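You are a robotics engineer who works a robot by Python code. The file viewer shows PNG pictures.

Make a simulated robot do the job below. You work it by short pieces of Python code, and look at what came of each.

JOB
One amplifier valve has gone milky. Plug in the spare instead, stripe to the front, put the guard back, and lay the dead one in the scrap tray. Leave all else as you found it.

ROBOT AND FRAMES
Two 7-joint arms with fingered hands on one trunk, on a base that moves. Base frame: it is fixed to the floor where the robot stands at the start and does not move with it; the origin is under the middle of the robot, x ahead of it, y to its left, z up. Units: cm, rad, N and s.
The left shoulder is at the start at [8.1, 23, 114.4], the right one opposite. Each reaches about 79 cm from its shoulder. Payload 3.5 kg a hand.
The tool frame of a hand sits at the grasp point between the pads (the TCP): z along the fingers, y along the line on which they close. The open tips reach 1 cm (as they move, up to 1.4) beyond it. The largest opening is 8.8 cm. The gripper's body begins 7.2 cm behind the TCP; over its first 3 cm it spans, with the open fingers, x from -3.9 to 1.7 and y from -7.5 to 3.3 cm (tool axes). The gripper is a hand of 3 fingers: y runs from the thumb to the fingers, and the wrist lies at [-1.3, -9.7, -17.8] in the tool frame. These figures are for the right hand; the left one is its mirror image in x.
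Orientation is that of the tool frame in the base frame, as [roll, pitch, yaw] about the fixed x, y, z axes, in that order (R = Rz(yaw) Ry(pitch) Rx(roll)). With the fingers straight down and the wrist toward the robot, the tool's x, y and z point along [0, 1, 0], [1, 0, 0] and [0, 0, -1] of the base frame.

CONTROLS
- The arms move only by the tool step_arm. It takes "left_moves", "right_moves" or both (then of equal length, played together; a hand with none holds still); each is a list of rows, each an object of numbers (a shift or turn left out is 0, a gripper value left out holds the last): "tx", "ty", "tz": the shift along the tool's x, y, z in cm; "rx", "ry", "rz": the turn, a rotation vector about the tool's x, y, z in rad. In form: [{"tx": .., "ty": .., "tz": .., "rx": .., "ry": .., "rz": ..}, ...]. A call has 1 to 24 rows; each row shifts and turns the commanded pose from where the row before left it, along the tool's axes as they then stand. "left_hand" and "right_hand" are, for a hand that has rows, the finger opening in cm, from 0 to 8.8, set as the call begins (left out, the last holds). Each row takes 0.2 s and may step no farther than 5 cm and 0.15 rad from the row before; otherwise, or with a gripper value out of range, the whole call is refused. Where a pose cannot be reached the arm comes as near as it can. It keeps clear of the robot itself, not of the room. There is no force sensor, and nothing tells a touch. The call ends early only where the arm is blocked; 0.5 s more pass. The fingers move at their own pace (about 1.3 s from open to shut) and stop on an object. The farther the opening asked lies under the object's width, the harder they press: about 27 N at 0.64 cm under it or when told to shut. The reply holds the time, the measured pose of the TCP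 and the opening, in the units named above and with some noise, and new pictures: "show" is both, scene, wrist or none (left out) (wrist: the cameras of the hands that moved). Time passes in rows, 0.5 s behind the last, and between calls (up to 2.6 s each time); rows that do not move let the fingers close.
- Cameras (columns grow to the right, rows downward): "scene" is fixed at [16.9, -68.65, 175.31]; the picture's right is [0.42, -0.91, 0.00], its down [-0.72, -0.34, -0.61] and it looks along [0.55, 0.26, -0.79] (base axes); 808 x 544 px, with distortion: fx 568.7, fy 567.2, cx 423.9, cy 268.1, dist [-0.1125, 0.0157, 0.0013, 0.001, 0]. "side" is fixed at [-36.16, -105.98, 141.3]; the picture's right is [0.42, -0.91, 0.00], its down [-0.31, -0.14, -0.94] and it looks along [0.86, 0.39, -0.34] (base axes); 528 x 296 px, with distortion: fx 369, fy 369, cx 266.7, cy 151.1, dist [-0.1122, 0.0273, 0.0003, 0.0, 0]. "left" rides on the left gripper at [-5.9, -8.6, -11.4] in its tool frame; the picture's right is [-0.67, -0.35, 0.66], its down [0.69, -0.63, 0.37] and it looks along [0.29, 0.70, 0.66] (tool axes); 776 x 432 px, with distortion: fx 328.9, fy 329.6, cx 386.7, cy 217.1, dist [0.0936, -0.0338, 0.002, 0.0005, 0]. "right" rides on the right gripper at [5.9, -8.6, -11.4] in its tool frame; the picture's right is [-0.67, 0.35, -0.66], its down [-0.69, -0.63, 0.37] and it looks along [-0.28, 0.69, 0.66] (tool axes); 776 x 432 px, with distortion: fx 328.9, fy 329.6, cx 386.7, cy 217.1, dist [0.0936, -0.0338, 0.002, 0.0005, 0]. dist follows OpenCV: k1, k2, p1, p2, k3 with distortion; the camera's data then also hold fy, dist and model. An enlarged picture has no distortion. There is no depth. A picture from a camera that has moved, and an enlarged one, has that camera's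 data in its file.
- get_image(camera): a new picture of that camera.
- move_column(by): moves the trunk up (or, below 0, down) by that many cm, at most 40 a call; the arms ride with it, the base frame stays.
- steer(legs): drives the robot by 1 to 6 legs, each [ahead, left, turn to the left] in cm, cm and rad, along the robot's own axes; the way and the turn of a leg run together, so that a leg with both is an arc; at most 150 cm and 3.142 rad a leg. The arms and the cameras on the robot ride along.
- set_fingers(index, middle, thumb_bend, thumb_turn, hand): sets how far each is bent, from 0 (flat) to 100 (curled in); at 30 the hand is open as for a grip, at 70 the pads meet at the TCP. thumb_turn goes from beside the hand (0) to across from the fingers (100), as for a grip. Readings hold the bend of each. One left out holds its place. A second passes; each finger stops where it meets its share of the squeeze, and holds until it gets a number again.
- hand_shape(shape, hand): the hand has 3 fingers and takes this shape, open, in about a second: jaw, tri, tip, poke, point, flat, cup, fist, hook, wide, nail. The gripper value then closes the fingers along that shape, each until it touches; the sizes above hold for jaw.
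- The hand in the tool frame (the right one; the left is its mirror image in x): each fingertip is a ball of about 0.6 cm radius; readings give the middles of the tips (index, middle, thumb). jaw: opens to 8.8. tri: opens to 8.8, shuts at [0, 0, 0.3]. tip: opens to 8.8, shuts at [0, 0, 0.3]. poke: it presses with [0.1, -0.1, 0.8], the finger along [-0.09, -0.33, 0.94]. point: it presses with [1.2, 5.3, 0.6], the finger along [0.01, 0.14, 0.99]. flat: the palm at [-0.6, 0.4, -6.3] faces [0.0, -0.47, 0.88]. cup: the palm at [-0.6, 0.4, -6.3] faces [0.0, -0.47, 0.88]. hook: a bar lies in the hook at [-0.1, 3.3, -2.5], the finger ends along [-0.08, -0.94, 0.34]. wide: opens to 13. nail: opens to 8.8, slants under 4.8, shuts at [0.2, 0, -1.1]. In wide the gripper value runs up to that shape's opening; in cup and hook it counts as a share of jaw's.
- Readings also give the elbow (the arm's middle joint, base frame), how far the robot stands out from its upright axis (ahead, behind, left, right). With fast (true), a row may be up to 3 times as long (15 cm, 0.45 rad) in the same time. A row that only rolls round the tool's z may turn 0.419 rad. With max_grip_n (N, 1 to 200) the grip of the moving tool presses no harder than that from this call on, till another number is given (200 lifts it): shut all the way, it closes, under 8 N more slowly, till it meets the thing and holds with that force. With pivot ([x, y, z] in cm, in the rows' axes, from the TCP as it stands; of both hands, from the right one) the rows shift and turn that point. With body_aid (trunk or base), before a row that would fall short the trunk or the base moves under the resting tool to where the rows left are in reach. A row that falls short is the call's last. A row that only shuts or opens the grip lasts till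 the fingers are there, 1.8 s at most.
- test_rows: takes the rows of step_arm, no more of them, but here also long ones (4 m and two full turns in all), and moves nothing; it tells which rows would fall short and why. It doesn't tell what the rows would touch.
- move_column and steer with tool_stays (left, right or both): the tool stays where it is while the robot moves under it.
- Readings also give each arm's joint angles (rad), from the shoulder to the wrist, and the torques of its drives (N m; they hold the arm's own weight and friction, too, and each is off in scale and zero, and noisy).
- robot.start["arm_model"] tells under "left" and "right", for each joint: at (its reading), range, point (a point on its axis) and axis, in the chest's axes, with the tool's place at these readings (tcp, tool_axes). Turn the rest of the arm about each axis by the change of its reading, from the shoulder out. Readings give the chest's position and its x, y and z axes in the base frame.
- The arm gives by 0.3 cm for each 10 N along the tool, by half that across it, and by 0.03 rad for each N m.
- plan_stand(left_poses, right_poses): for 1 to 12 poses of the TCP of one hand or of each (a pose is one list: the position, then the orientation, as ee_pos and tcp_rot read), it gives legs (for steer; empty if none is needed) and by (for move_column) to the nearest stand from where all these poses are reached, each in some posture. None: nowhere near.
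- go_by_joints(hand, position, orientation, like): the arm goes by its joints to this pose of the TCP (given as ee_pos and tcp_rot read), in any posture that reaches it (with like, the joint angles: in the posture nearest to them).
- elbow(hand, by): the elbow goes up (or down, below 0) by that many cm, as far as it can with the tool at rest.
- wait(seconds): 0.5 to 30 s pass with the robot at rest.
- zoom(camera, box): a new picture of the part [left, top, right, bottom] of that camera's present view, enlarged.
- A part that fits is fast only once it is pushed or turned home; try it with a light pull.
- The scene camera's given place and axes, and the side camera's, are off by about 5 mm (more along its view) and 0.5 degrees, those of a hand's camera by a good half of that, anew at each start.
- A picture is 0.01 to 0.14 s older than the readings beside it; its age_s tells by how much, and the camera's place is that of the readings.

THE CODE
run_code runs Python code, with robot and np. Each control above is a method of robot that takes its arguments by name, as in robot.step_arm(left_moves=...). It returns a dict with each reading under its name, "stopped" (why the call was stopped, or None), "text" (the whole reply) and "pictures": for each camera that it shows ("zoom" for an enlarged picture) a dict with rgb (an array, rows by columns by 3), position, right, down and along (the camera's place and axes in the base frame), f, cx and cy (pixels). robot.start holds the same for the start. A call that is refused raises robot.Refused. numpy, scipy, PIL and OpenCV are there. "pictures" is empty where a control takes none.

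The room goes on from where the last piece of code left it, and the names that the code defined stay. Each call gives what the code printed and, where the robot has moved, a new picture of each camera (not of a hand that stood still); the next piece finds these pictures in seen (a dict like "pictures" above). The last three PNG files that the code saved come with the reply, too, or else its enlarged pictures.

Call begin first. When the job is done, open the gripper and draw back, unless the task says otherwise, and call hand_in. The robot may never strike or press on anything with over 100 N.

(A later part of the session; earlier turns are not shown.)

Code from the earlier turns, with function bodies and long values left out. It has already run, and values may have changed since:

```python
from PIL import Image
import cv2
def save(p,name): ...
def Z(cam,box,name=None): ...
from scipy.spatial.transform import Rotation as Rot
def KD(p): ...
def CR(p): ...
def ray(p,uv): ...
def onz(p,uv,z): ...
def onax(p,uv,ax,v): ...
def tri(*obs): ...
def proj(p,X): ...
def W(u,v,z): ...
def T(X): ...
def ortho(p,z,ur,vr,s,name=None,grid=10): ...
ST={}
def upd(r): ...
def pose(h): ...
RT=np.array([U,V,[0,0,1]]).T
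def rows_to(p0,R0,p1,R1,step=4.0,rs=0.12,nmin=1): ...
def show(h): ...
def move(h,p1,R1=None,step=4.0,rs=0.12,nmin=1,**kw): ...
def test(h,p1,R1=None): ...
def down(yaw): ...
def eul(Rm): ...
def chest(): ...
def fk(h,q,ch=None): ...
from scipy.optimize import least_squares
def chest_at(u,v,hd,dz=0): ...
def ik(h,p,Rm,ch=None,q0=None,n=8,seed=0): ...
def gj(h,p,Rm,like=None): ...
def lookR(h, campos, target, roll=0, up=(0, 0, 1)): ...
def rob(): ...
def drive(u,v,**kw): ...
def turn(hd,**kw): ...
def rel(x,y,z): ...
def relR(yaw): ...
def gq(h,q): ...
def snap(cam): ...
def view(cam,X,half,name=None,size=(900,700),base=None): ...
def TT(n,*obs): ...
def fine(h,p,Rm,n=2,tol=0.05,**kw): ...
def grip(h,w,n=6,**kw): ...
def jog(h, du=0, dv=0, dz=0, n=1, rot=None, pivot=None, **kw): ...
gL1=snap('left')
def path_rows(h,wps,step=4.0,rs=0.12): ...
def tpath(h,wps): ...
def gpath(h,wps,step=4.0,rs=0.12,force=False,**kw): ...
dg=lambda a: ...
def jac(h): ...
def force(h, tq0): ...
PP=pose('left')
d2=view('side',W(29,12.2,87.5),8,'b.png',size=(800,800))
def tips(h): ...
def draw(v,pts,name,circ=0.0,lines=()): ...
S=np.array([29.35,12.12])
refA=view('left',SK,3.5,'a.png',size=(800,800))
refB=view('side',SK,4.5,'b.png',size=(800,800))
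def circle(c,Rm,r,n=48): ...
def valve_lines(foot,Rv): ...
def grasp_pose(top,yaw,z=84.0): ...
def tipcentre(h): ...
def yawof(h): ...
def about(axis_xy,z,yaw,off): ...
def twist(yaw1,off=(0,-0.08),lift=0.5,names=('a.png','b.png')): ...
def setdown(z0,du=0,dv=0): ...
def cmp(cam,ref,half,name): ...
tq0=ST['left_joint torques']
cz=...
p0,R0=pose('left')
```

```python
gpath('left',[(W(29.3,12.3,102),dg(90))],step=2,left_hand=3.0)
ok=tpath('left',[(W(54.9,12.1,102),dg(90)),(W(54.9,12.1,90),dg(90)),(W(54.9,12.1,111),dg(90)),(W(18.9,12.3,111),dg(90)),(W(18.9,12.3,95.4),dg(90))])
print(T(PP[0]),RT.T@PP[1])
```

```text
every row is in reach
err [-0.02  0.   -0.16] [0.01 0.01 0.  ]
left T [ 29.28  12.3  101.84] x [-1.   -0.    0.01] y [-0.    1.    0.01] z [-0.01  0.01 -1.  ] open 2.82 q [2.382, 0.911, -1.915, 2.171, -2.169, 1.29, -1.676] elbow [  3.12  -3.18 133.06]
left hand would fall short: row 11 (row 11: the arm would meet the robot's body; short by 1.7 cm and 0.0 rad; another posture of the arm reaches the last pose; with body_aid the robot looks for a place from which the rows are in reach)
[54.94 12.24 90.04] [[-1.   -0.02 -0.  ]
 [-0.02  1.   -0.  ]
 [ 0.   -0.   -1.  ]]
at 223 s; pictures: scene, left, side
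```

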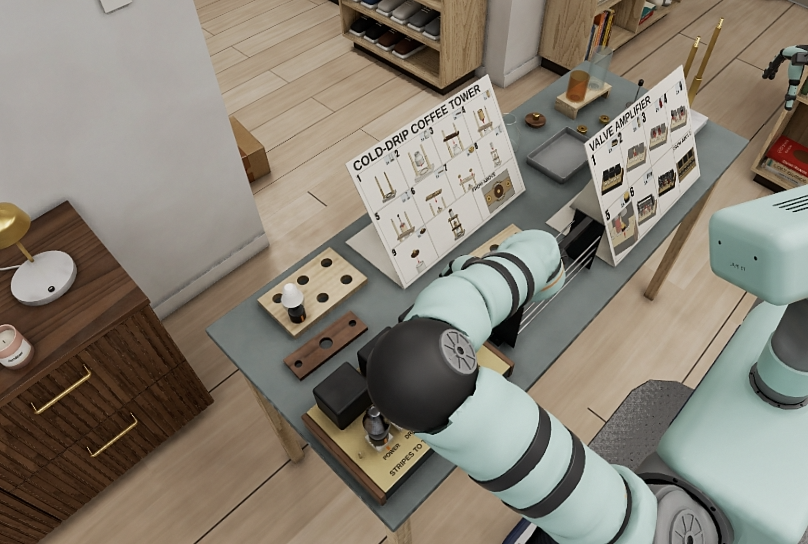

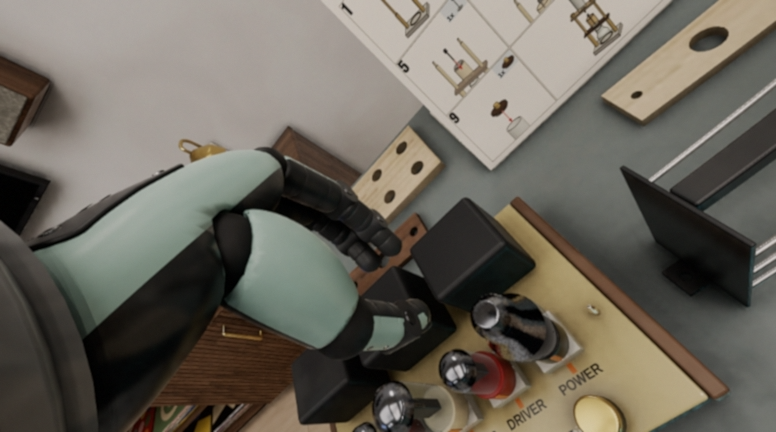

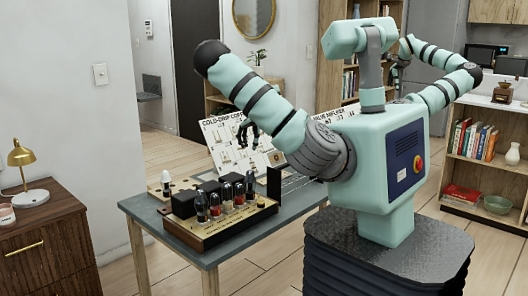

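```python
turn(np.radians(84))
ok=tpath('left',[(W(54.9,12.1,102),dg(90)),(W(54.9,12.1,90),dg(90)),(W(54.9,12.1,111),dg(90)),(W(18.9,12.3,111),dg(90)),(W(18.9,12.3,95.4),dg(90))])
gpath('left',[(W(54.9,12.1,100),dg(90)),(W(54.9,12.1,94),dg(90))],step=3)
a=view('left',W(66,12,88),9,'a.png')
b=view('left',W(43,12,88),9,'b.png')
pl=snap('left')
```

```text
[ 34.73 -33.3    1.47]
every row is in reach
every row is in reach
err [ 0.1  -0.01  0.03] [0. 0. 0.]
left T [55.   12.09 94.03] x [-1. -0.  0.] y [-0.  1.  0.] z [-0.  0. -1.] open 2.85 q [2.218, 0.152, -1.787, 1.45, -2.154, 1.45, -1.618] elbow [ 27.38   1.42 124.18]
at 227 s; pictures: scene, right, left, side, a.png, b.png
```

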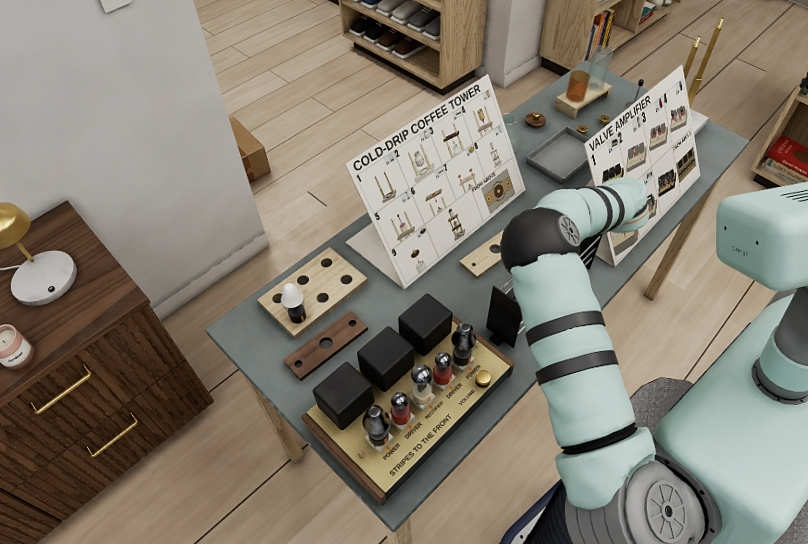

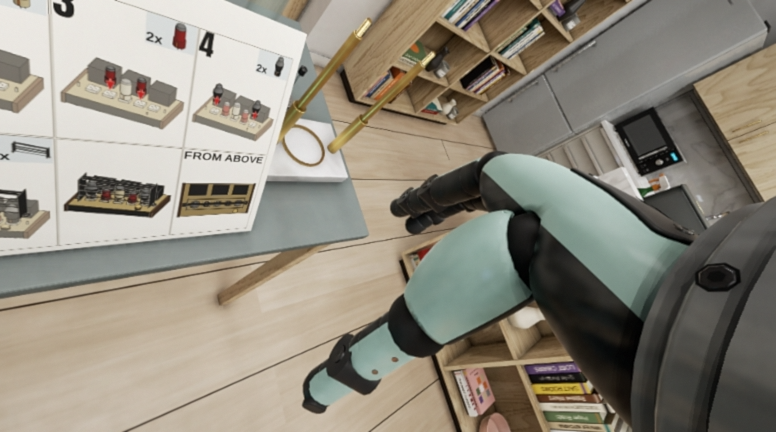

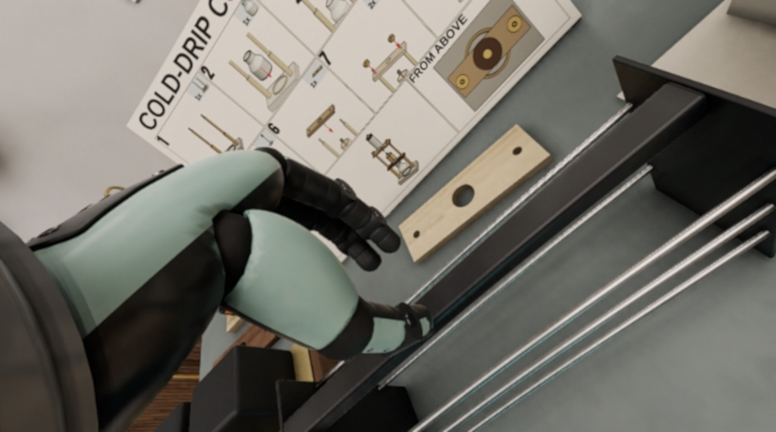

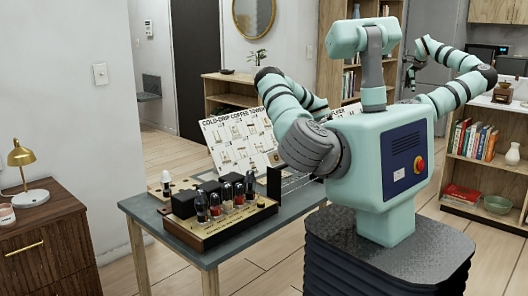

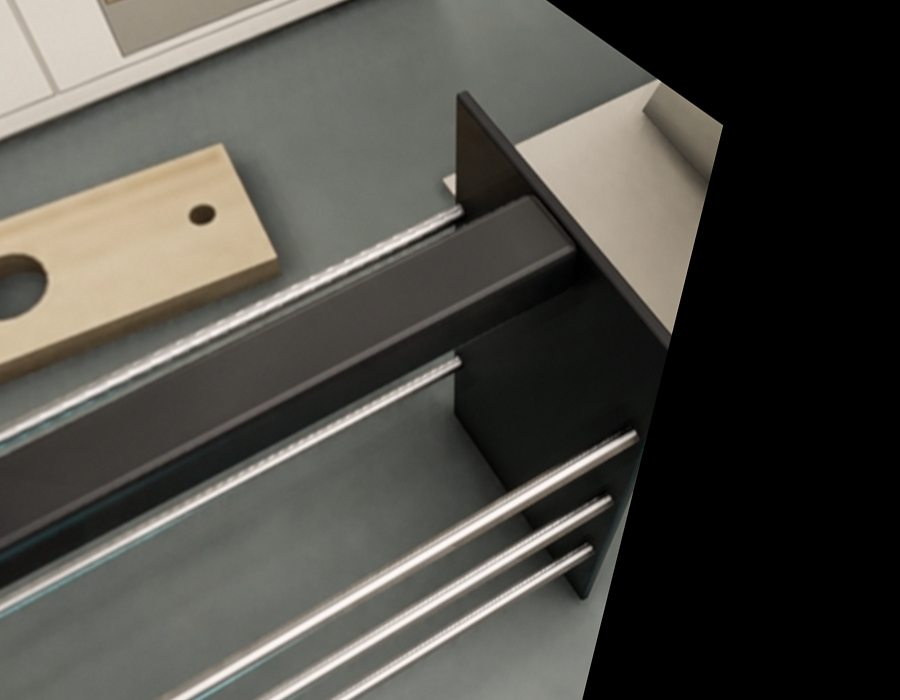

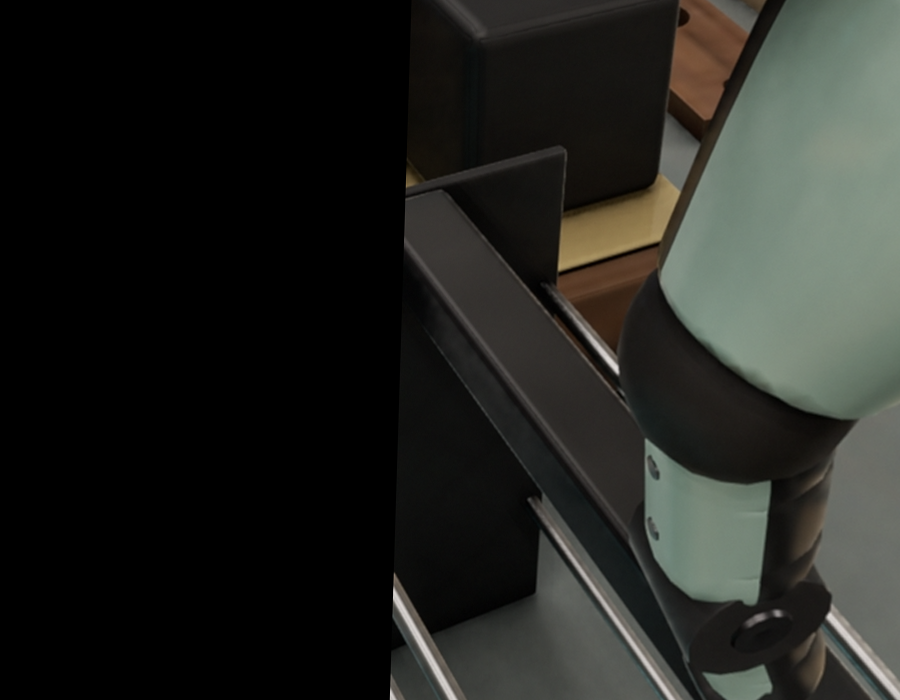

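```python
zt=90.25
P=[T(onz(a,uv,zt)) for uv in [(530,195),(575,246),(0,458),(0,541)]]+[T(onz(b,uv,zt)) for uv in [(443,191),(402,240)]]
print(np.array(P))
print('plates back top',T(onz(a,(462,93),zt)),T(onz(b,(564,149),zt)))
print('plates back bottom',T(onz(a,(456,413),75.93)),T(onz(b,(536,593),75.93)))
```

```text
[[68.41 13.03 90.25]
 [68.46 11.6  90.25]
 [57.96 12.96 90.25]
 [57.5  11.59 90.25]
 [40.86 12.86 90.25]
 [42.02 11.44 90.25]]
plates back top [68.66 15.94 90.25] [40.55 15.82 90.25]
plates back bottom [68.5  15.76 75.93] [40.94 15.65 75.93]
at 227 s; pictures: none, as the robot has not moved
```

```python
Rq=down(np.pi/2+0.022)
gpath('left',[(W(54.7,12.15,91.5),Rq),(W(54.7,12.15,89.85),Rq)],step=1)
fine('left',W(54.7,12.15,89.85),Rq,n=1,tol=0.15)
grip('left',0,8,max_grip_n=25)
p0,R0=pose('left');PG2=pose('left')
gpath('left',[(p0+[0,0,2],R0)],step=0.5)
gL2=snap('left')
Image.fromarray(cv2.addWeighted(gL1['rgb'],.5,gL2['rgb'],.5,0)).save('c.png')
print(ST['left_fingertips'])
```

```text
every row is in reach
err [ 0.02 -0.07 -0.1 ] [-0.01 -0.   -0.  ]
left T [54.72 12.08 89.75] x [-1.   -0.02  0.  ] y [-0.02  1.   -0.01] z [ 0.   -0.01 -1.  ] open 2.85 q [2.145, 0.108, -1.836, 1.433, -2.203, 1.412, -1.538] elbow [ 27.99   2.03 121.58]
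err [-0.27  0.13  0.  ] rot [0.01 0.   0.01]
opening 0.9 tips [[-0.55, 0.77, 0.28], [0.94, 0.96, 0.33], [-0.05, -1.44, 0.18]] bend [68.0, 68.0, 62.0, 100.0]
every row is in reach
err [ 0.2  -0.05  0.12] [-0.  0.  0.]
left T [54.65 12.11 91.95] x [-1.   -0.03  0.  ] y [-0.03  1.    0.01] z [-0.    0.01 -1.  ] open 0.87 q [2.189, 0.129, -1.82, 1.45, -2.178, 1.436, -1.555] elbow [ 27.79   1.63 123.33]
[[-0.58, 0.87, 0.25], [0.97, 0.98, 0.39], [0.0, -1.22, 0.22]]
at 232 s; pictures: scene, left, side, c.png
```

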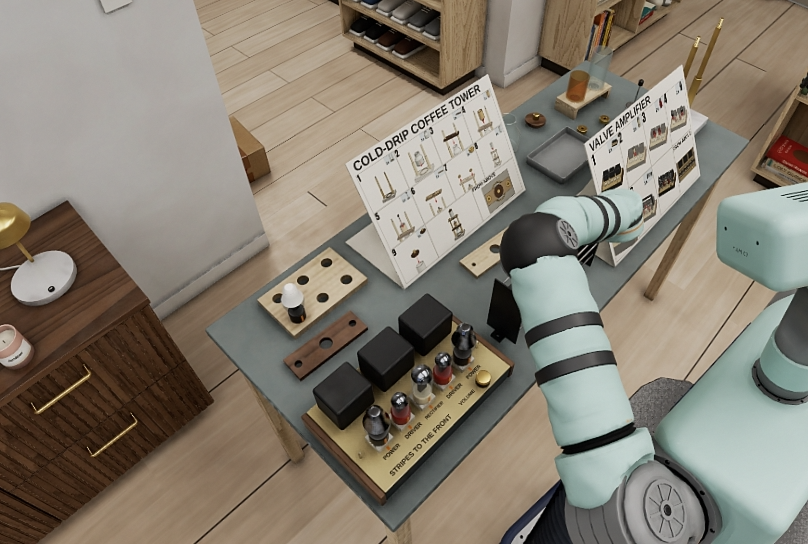

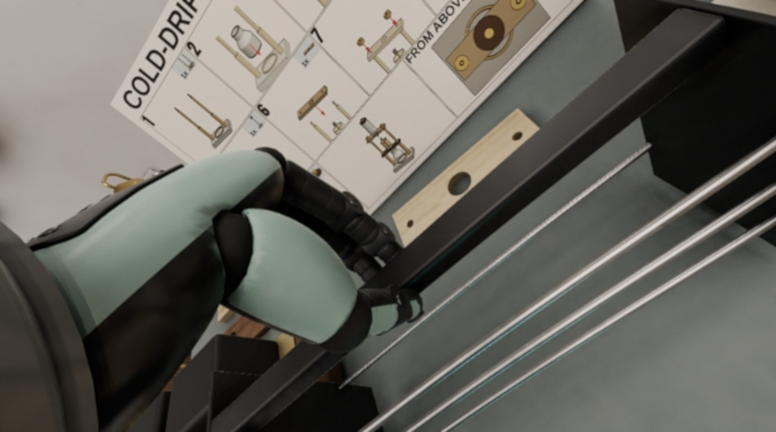

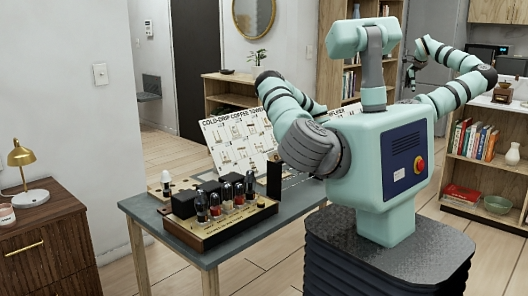

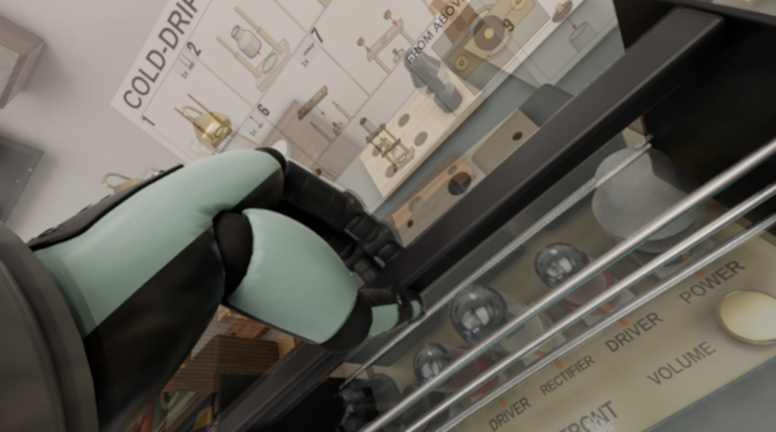

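```python
gpath('left',[(W(54.7,12.15,111),Rq),(W(27,14,111.5),Rq)],step=2)
turn(np.radians(95))
gpath('left',[(W(18.85,12.3,111),Rq)],step=1.5,rs=0.05)
gpath('right',[(W(88,12,116),dg(58)),(W(70,22,116),dg(80)),(W(50,20,112),dg(105)),(W(47,12,104),dg(118))],step=4)
```

```text
every row is in reach
err [-0.24  0.29 -0.03] [-0.01 -0.   -0.  ]
left T [ 26.76  14.29 111.47] x [-1.   -0.02 -0.  ] y [-0.02  1.   -0.01] z [ 0.   -0.01 -1.  ] open 0.87 q [2.457, 1.204, -1.796, 2.119, -2.018, 1.518, -2.065] elbow [ -1.5   -4.84 133.59]
[ 34.86 -33.86   1.65]
every row is in reach
err [-0.14  0.12  0.08] [ 0. -0. -0.]
left T [ 18.71  12.42 111.08] x [-1.   -0.02 -0.  ] y [-0.02  1.    0.  ] z [ 0.  0. -1.] open 0.82 q [2.405, 1.241, -1.763, 2.124, -1.991, 1.393, -2.189] elbow [ -7.16 -11.75 132.21]
every row is in reach
err [-0.24 -0.19 -0.16] [0.   0.01 0.  ]
right T [ 46.76  11.81 103.84] x [-0.88 -0.47  0.  ] y [-0.47  0.88  0.  ] z [-0.01  0.   -1.  ] open 8.78 q [1.407, 1.319, -0.815, 2.314, -2.3, 1.613, -2.67] elbow [ 79.75  -3.28 116.09]
at 245 s; pictures: scene, right, left, side
```

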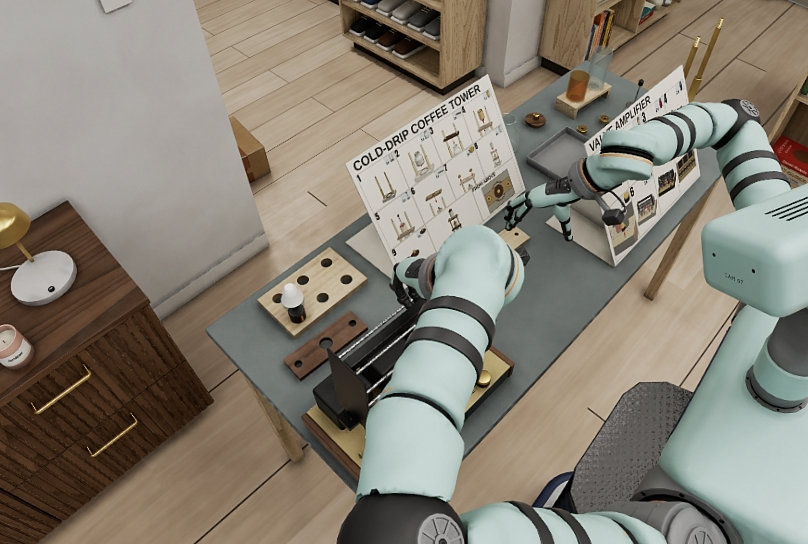

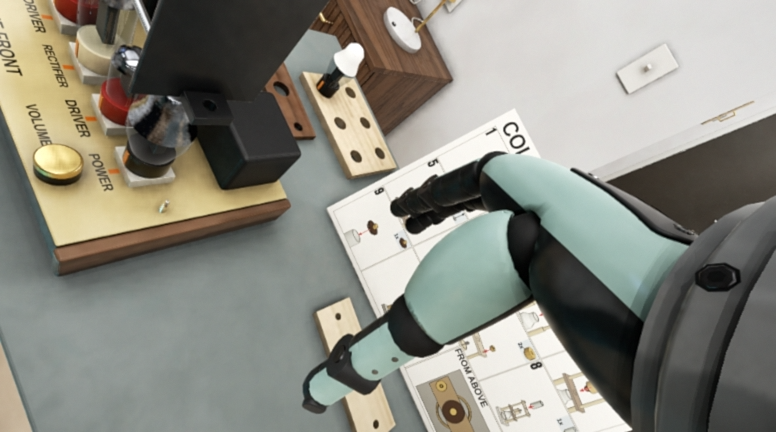

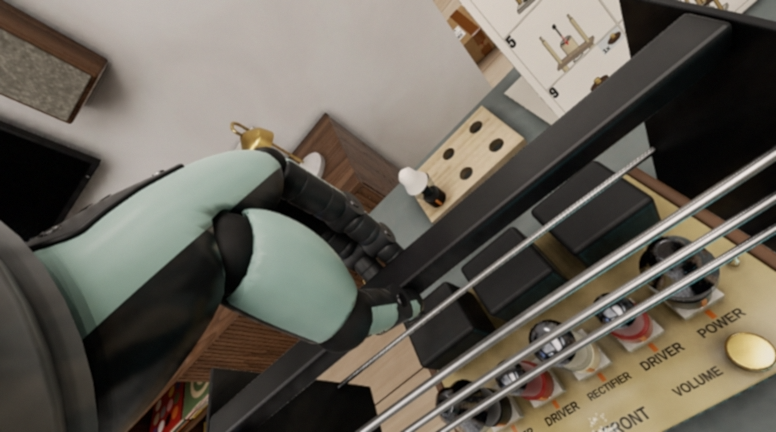

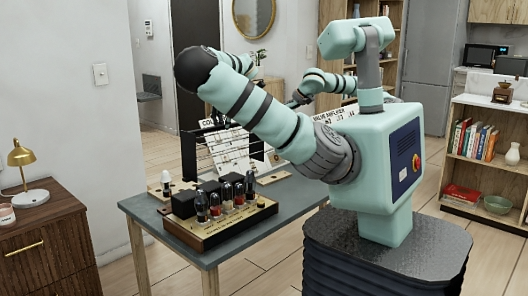

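```python
vs=view('side',W(16,12,98),21,'a.png',size=(1100,1000))
vc=view('scene',W(6,12,97),13,'b.png',size=(900,900))
vr=view('right',W(33,12,90),9,'c.png',size=(900,900))
```

```text
at 245 s; pictures: a.png, b.png, c.png
```

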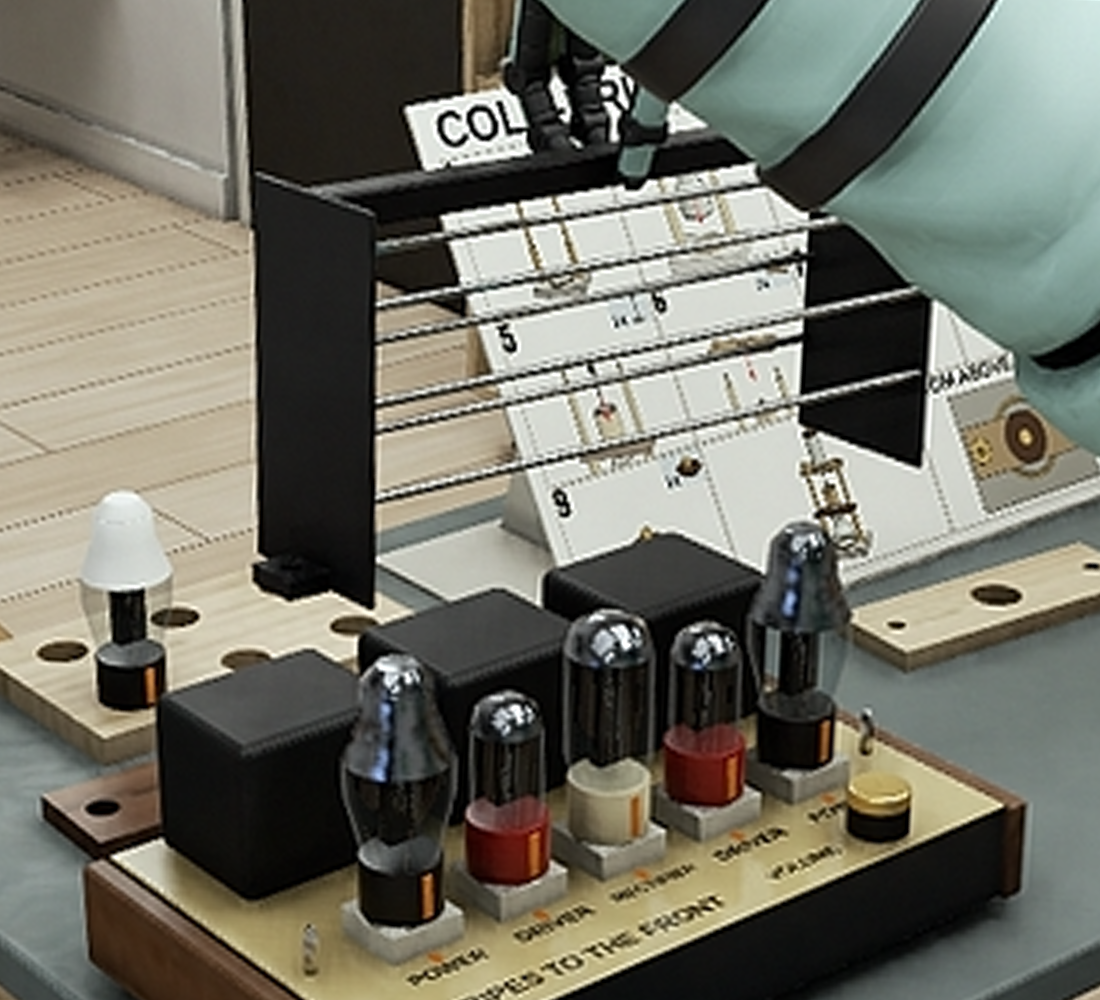

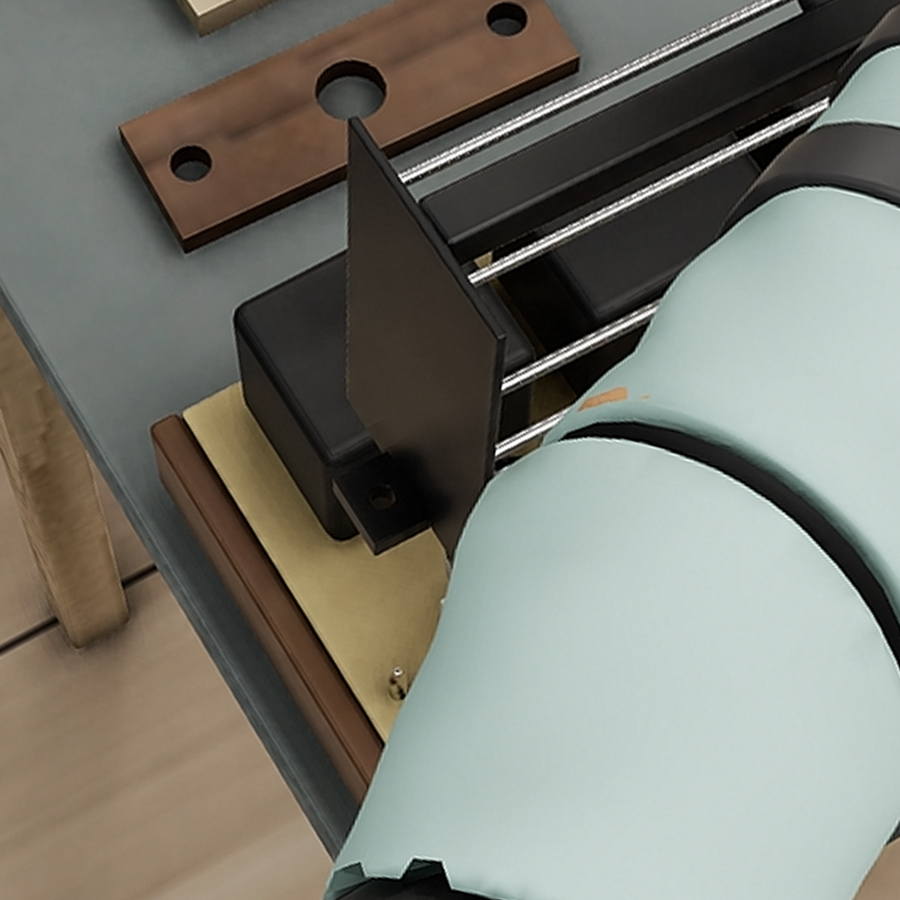

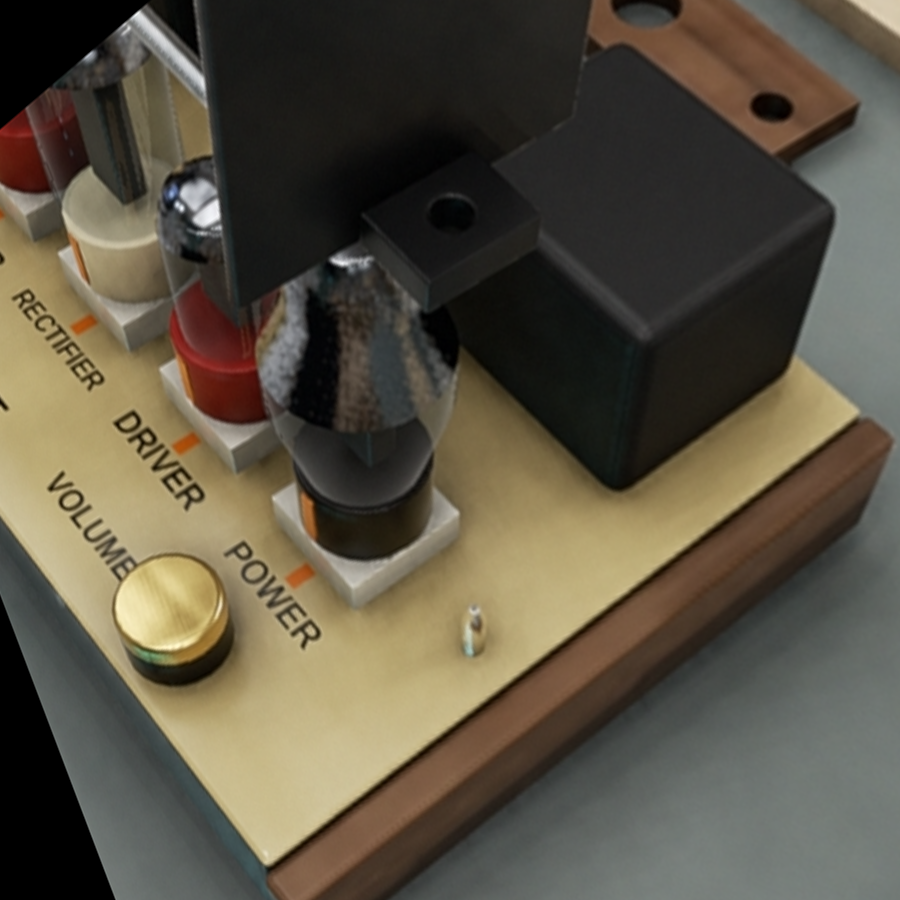

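```python
G0=np.array([18.86,12.27,81.45]);PL=np.array([4.18,12.30,83.40]);PR=np.array([33.54,12.24,83.40])
hw,hv,hh=13.77,3.55,14.35
GP=dict(LBT=(-hw,hv,hh),LFT=(-hw,-hv,hh),LFB=(-hw,-hv,0),LBB=(-hw,hv,0),RFB=(hw,-hv,0),RBB=(hw,hv,0),RBBi=(hw-.25,hv,0),RFT=(hw,-hv,hh),RBT=(hw,hv,hh),
 Lh=(-14.68,0,.8),Rh=(14.68,0,.8),LfFb=(-15.5,-1.14,0),LfFt=(-15.5,-1.14,.8),LfBt=(-15.5,1.14,.8),RfFt=(15.5,-1.14,.8),RfBt=(15.5,1.14,.8))
def fitguard(obs,x0):
    data=[]
    for v,refs,pts in obs:
        off={s:np.array(uv)-proj(v,W(*(PL if s=='L' else PR)))[0] for s,uv in refs.items()}
        print(v['cam'],'ref offsets',off)
        for k,uv in pts.items():
            o=off.get(k[0],list(off.values())[0]);data.append((v,k,np.array(uv)-o))
    def f(x):
        Rg_=Rot.from_rotvec(x[3:]).as_matrix();r=[]
        for v,k,uv in data:
            X=W(*(x[:3]+Rg_@GP[k]));r+=list((proj(v,X)[0]-uv)*np.linalg.norm(X-v['position'])/v['f'])
        return np.array(r)
    s=least_squares(f,x0);x=s.x
    print('res',{d[0]['cam'][:2]+d[1]:np.round(r,2).tolist() for d,r in zip(data,s.fun.reshape(-1,2))})
    Rg_=Rot.from_rotvec(x[3:]).as_matrix()
    print('pos',x[:3],'rot',np.round(x[3:],4),'holes-pins',x[:3]+Rg_@[-14.68,0,0]-PL,x[:3]+Rg_@[14.68,0,0]-PR)
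    return x
def hand_for(x,zb,h='left'):
    p,Rm=pose(h);Rgd=RT@Rot.from_rotvec(x[3:]).as_matrix();pg=W(*x[:3])
    Rt=RT@Rot.from_rotvec([0,0,-0.002]).as_matrix();pt=W(G0[0],G0[1],zb)
    D=Rt@Rgd.T;return pt+D@(p-pg),D@Rm
x=fitguard([(vs,dict(L=(310,927),R=(866,711)),dict(LBT=(256,173),LFT=(372,213),LFB=(371,609),LfFb=(290,600),RBBi=(801,424),RFB=(921,467))),
 (vc,dict(L=(397,672)),dict(LBT=(349,119),LFT=(497,339),Lh=(382,496),LfFt=(372,541))),
 (vr,dict(R=(475,609)),dict(Rh=(451,212),RfFt=(428,283),RfBt=(539,212),RFB=(240,306),RBB=(574,116)))],np.r_[18.8,12.3,97,0,0,0])
p,Rm=hand_for(x,96);print(T(p),RT.T@Rm)
```

```text
side ref offsets {'L': array([ 8.36, -2.46]), 'R': array([ 5.38, -2.98])}
scene ref offsets {'L': array([-0.97, 32.3 ])}
right ref offsets {'R': array([ 2.61, -1.46])}
res {'siLBT': [-0.03, -0.08], 'siLFT': [-0.01, -0.03], 'siLFB': [-0.04, 0.02], 'siLfFb': [0.01, -0.02], 'siRBBi': [-0.17, -0.1], 'siRFB': [0.0, -0.06], 'scLBT': [-0.06, 0.09], 'scLFT': [-0.05, 0.01], 'scLh': [-0.04, -0.01], 'scLfFt': [0.11, -0.02], 'riRh': [0.01, 0.06], 'riRfFt': [-0.0, -0.0], 'riRfBt': [-0.01, 0.04], 'riRFB': [-0.02, 0.18], 'riRBB': [-0.01, 0.05]}
pos [18.39 11.95 97.02] rot [-0.02  0.05 -0.  ] holes-pins [-0.45 -0.28 14.35] [-0.49 -0.36 12.9 ]
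[ 18.47  12.46 110.02] [[-1.   -0.02  0.05]
 [-0.02  1.    0.02]
 [-0.05  0.02 -1.  ]]
at 245 s; pictures: none, as the robot has not moved
```

```python
before=snap('left')
p,Rm=hand_for(x,95.0)
gpath('left',[(p,Rm)],step=1,rs=0.02)
m1=snap('left')
upd(robot.wait(seconds=3))
m2=snap('left')
Image.fromarray(np.vstack([cv2.addWeighted(before['rgb'],.5,m1['rgb'],.5,0),cv2.addWeighted(m1['rgb'],.5,m2['rgb'],.5,0)])).save('b.png')
vs=view('side',W(16,12,96),21,'a.png',size=(1100,1000))
vr=view('right',W(33,12,90),9,'c.png',size=(900,900))
```

```text
every row is in reach
err [ 0.12 -0.12 -0.05] [ 0.    0.01 -0.  ]
left T [ 18.59  12.34 108.97] x [-1.   -0.02 -0.05] y [-0.02  1.    0.02] z [ 0.05  0.02 -1.  ] open 0.81 q [2.347, 1.272, -1.763, 2.19, -2.061, 1.33, -2.086] elbow [ -8.34 -11.66 131.28]
at 250 s; pictures: scene, left, side, b.png, a.png, c.png
```

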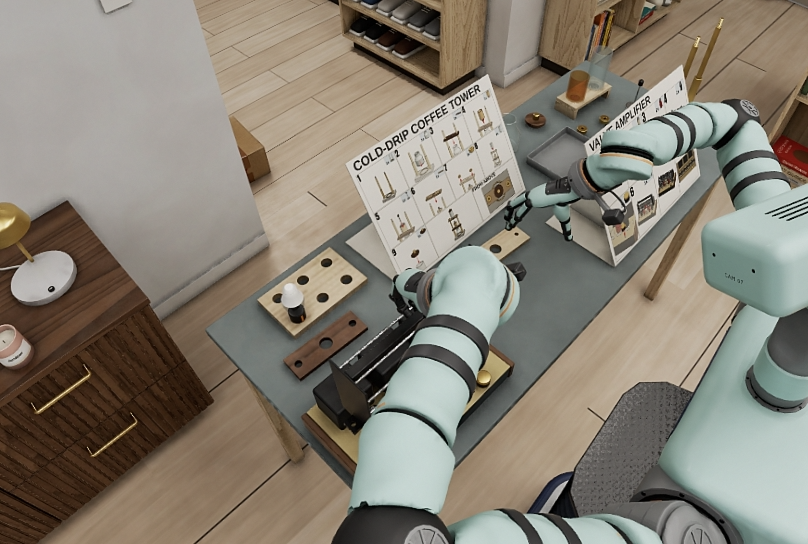

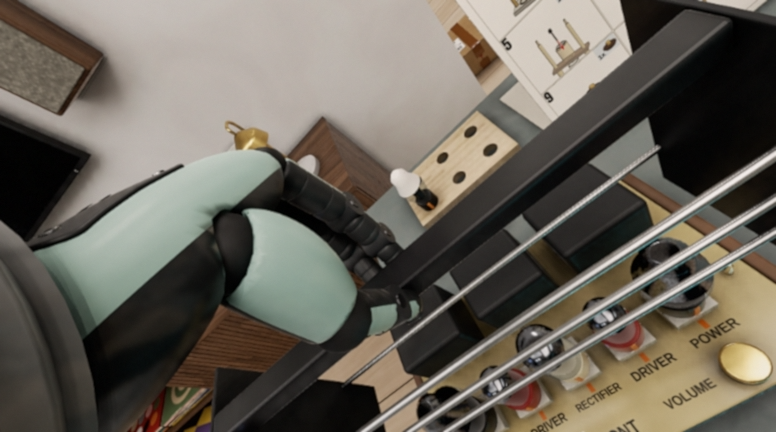

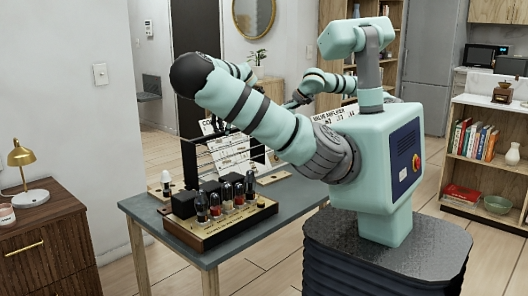

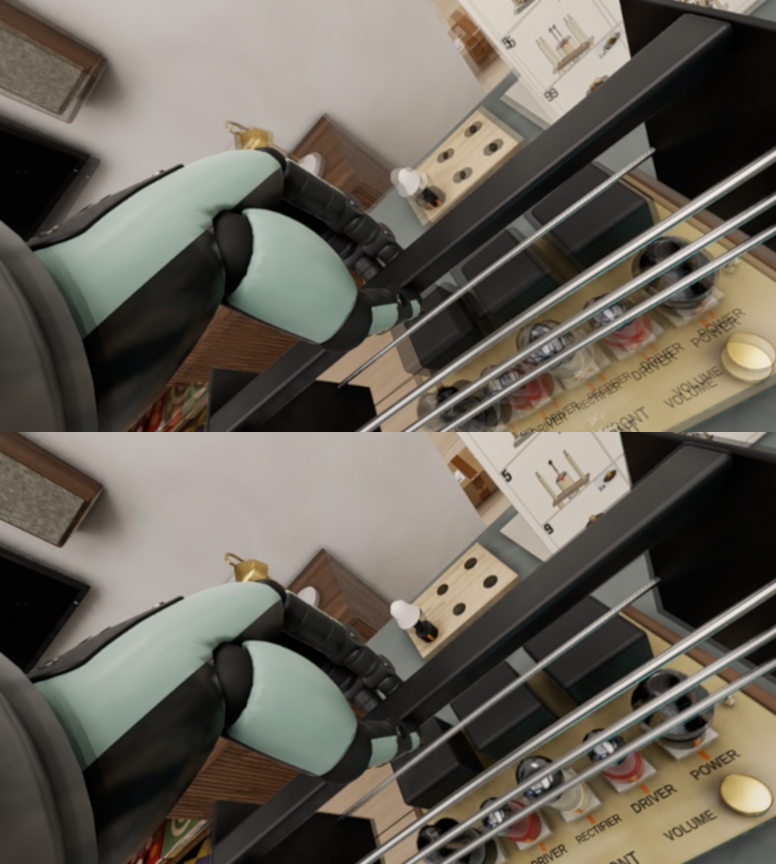

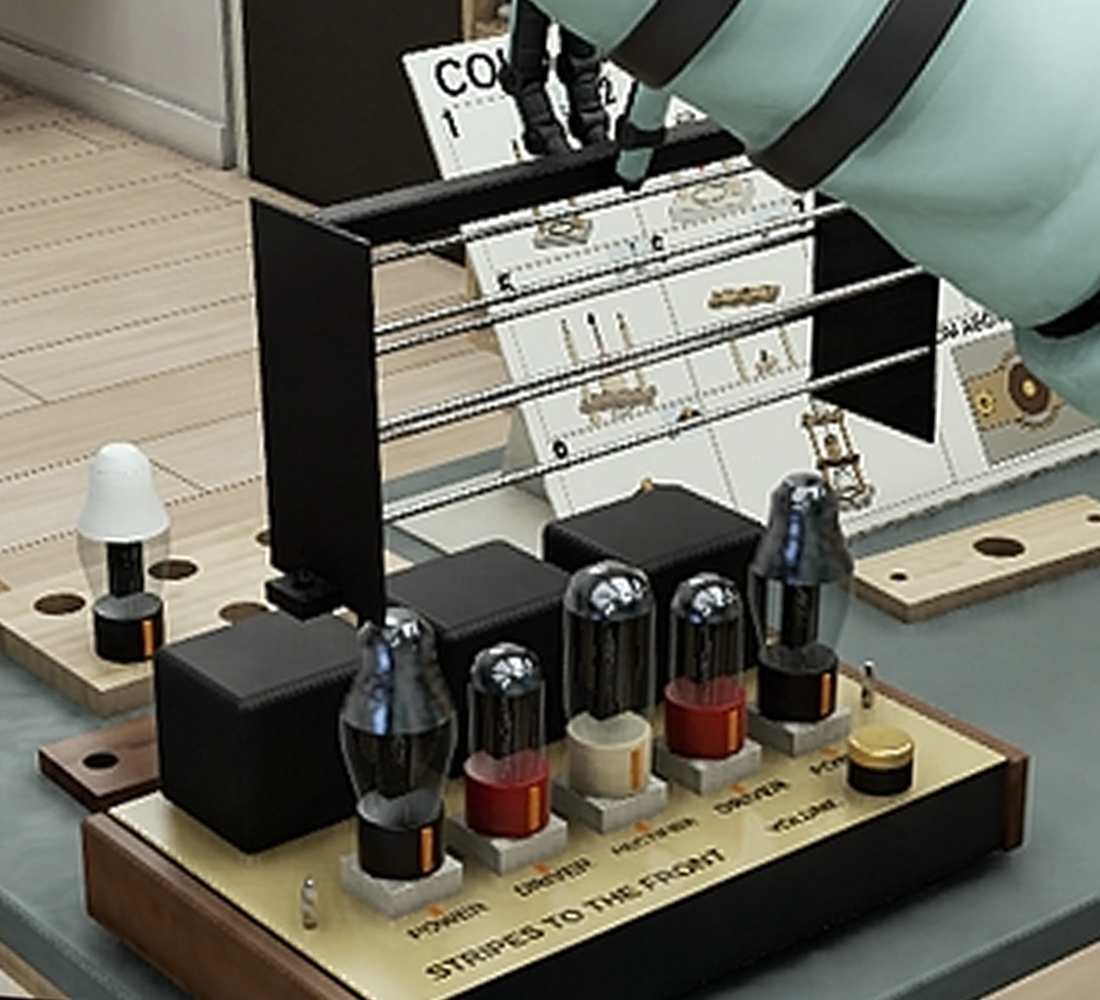

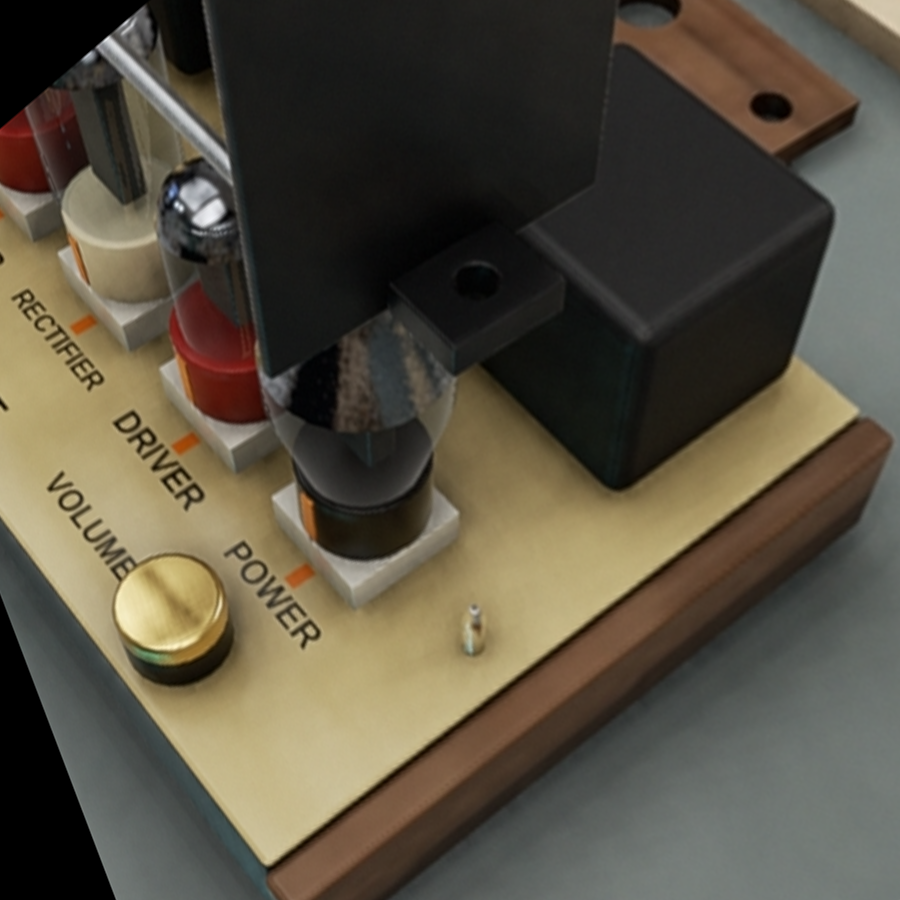

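```python
x=fitguard([(vs,dict(L=(309,880),R=(868,663)),dict(LBT=(250,199),LFT=(368,242),LfFb=(304,620),RBBi=(811,398),RFB=(933,442))),
 (vr,dict(R=(475,608)),dict(Rh=(477,279),RfFt=(455,350),RfBt=(563,277),RFB=(270,375),RBB=(598,181)))],np.r_[18.8,12.3,95,0,0,0])
p,Rm=hand_for(x,95);print(T(p),T(pose('left')[0]),RT.T@Rm)
```

```text
side ref offsets {'L': array([ 8.48, -2.94]), 'R': array([ 5.61, -3.7 ])}
right ref offsets {'R': array([ 2.6 , -2.38])}
res {'siLBT': [0.0, -0.08], 'siLFT': [-0.06, 0.02], 'siLfFb': [0.03, 0.05], 'siRBBi': [-0.13, -0.1], 'siRFB': [-0.03, -0.06], 'riRh': [-0.01, 0.04], 'riRfFt': [-0.01, -0.05], 'riRfBt': [-0.03, 0.02], 'riRFB': [0.05, 0.16], 'riRBB': [-0.06, 0.07]}
pos [19. 12. 95.] rot [-0.02 -0.01 -0.  ] holes-pins [ 0.14 -0.25 11.47] [ 0.14 -0.3  11.72]
[ 18.54  12.38 109.05] [ 18.55  12.37 109.04] [[-1.   -0.03  0.04]
 [-0.02  1.    0.04]
 [-0.04  0.04 -1.  ]]
at 250 s; pictures: none, as the robot has not moved
```

```python
def hand_for(x,zb,h='left',keep_u=True):
    p,Rm=pose(h);Rgd=RT@Rot.from_rotvec(x[3:]).as_matrix();pg=W(*x[:3])
    Rt=RT@Rot.from_rotvec([x[3] if keep_u else 0,0,-0.002]).as_matrix();pt=W(G0[0],G0[1],zb)
    D=Rt@Rgd.T;return pt+D@(p-pg),D@Rm
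p,Rm=hand_for(x,85.2)
gpath('left',[(p+[0,0,8],Rm),(p,Rm)],step=0.8)
vs=view('side',W(16,12,90),19,'a.png',size=(1100,1000))
vc=view('scene',W(5,12,88),8,'b.png',size=(900,900))
vr=view('right',W(33,12,84),6,'c.png',size=(900,900))
```

```text
every row is in reach
err [ 0.14 -0.06 -0.1 ] [-0.   -0.01 -0.  ]
left T [18.67 12.57 99.15] x [-1.   -0.02 -0.05] y [-0.02  1.    0.02] z [ 0.05  0.02 -1.  ] open 0.74 q [2.136, 1.192, -1.833, 2.272, -2.374, 1.248, -1.817] elbow [ -8.06  -7.9  127.34]
at 253 s; pictures: scene, left, side, a.png, b.png, c.png
```

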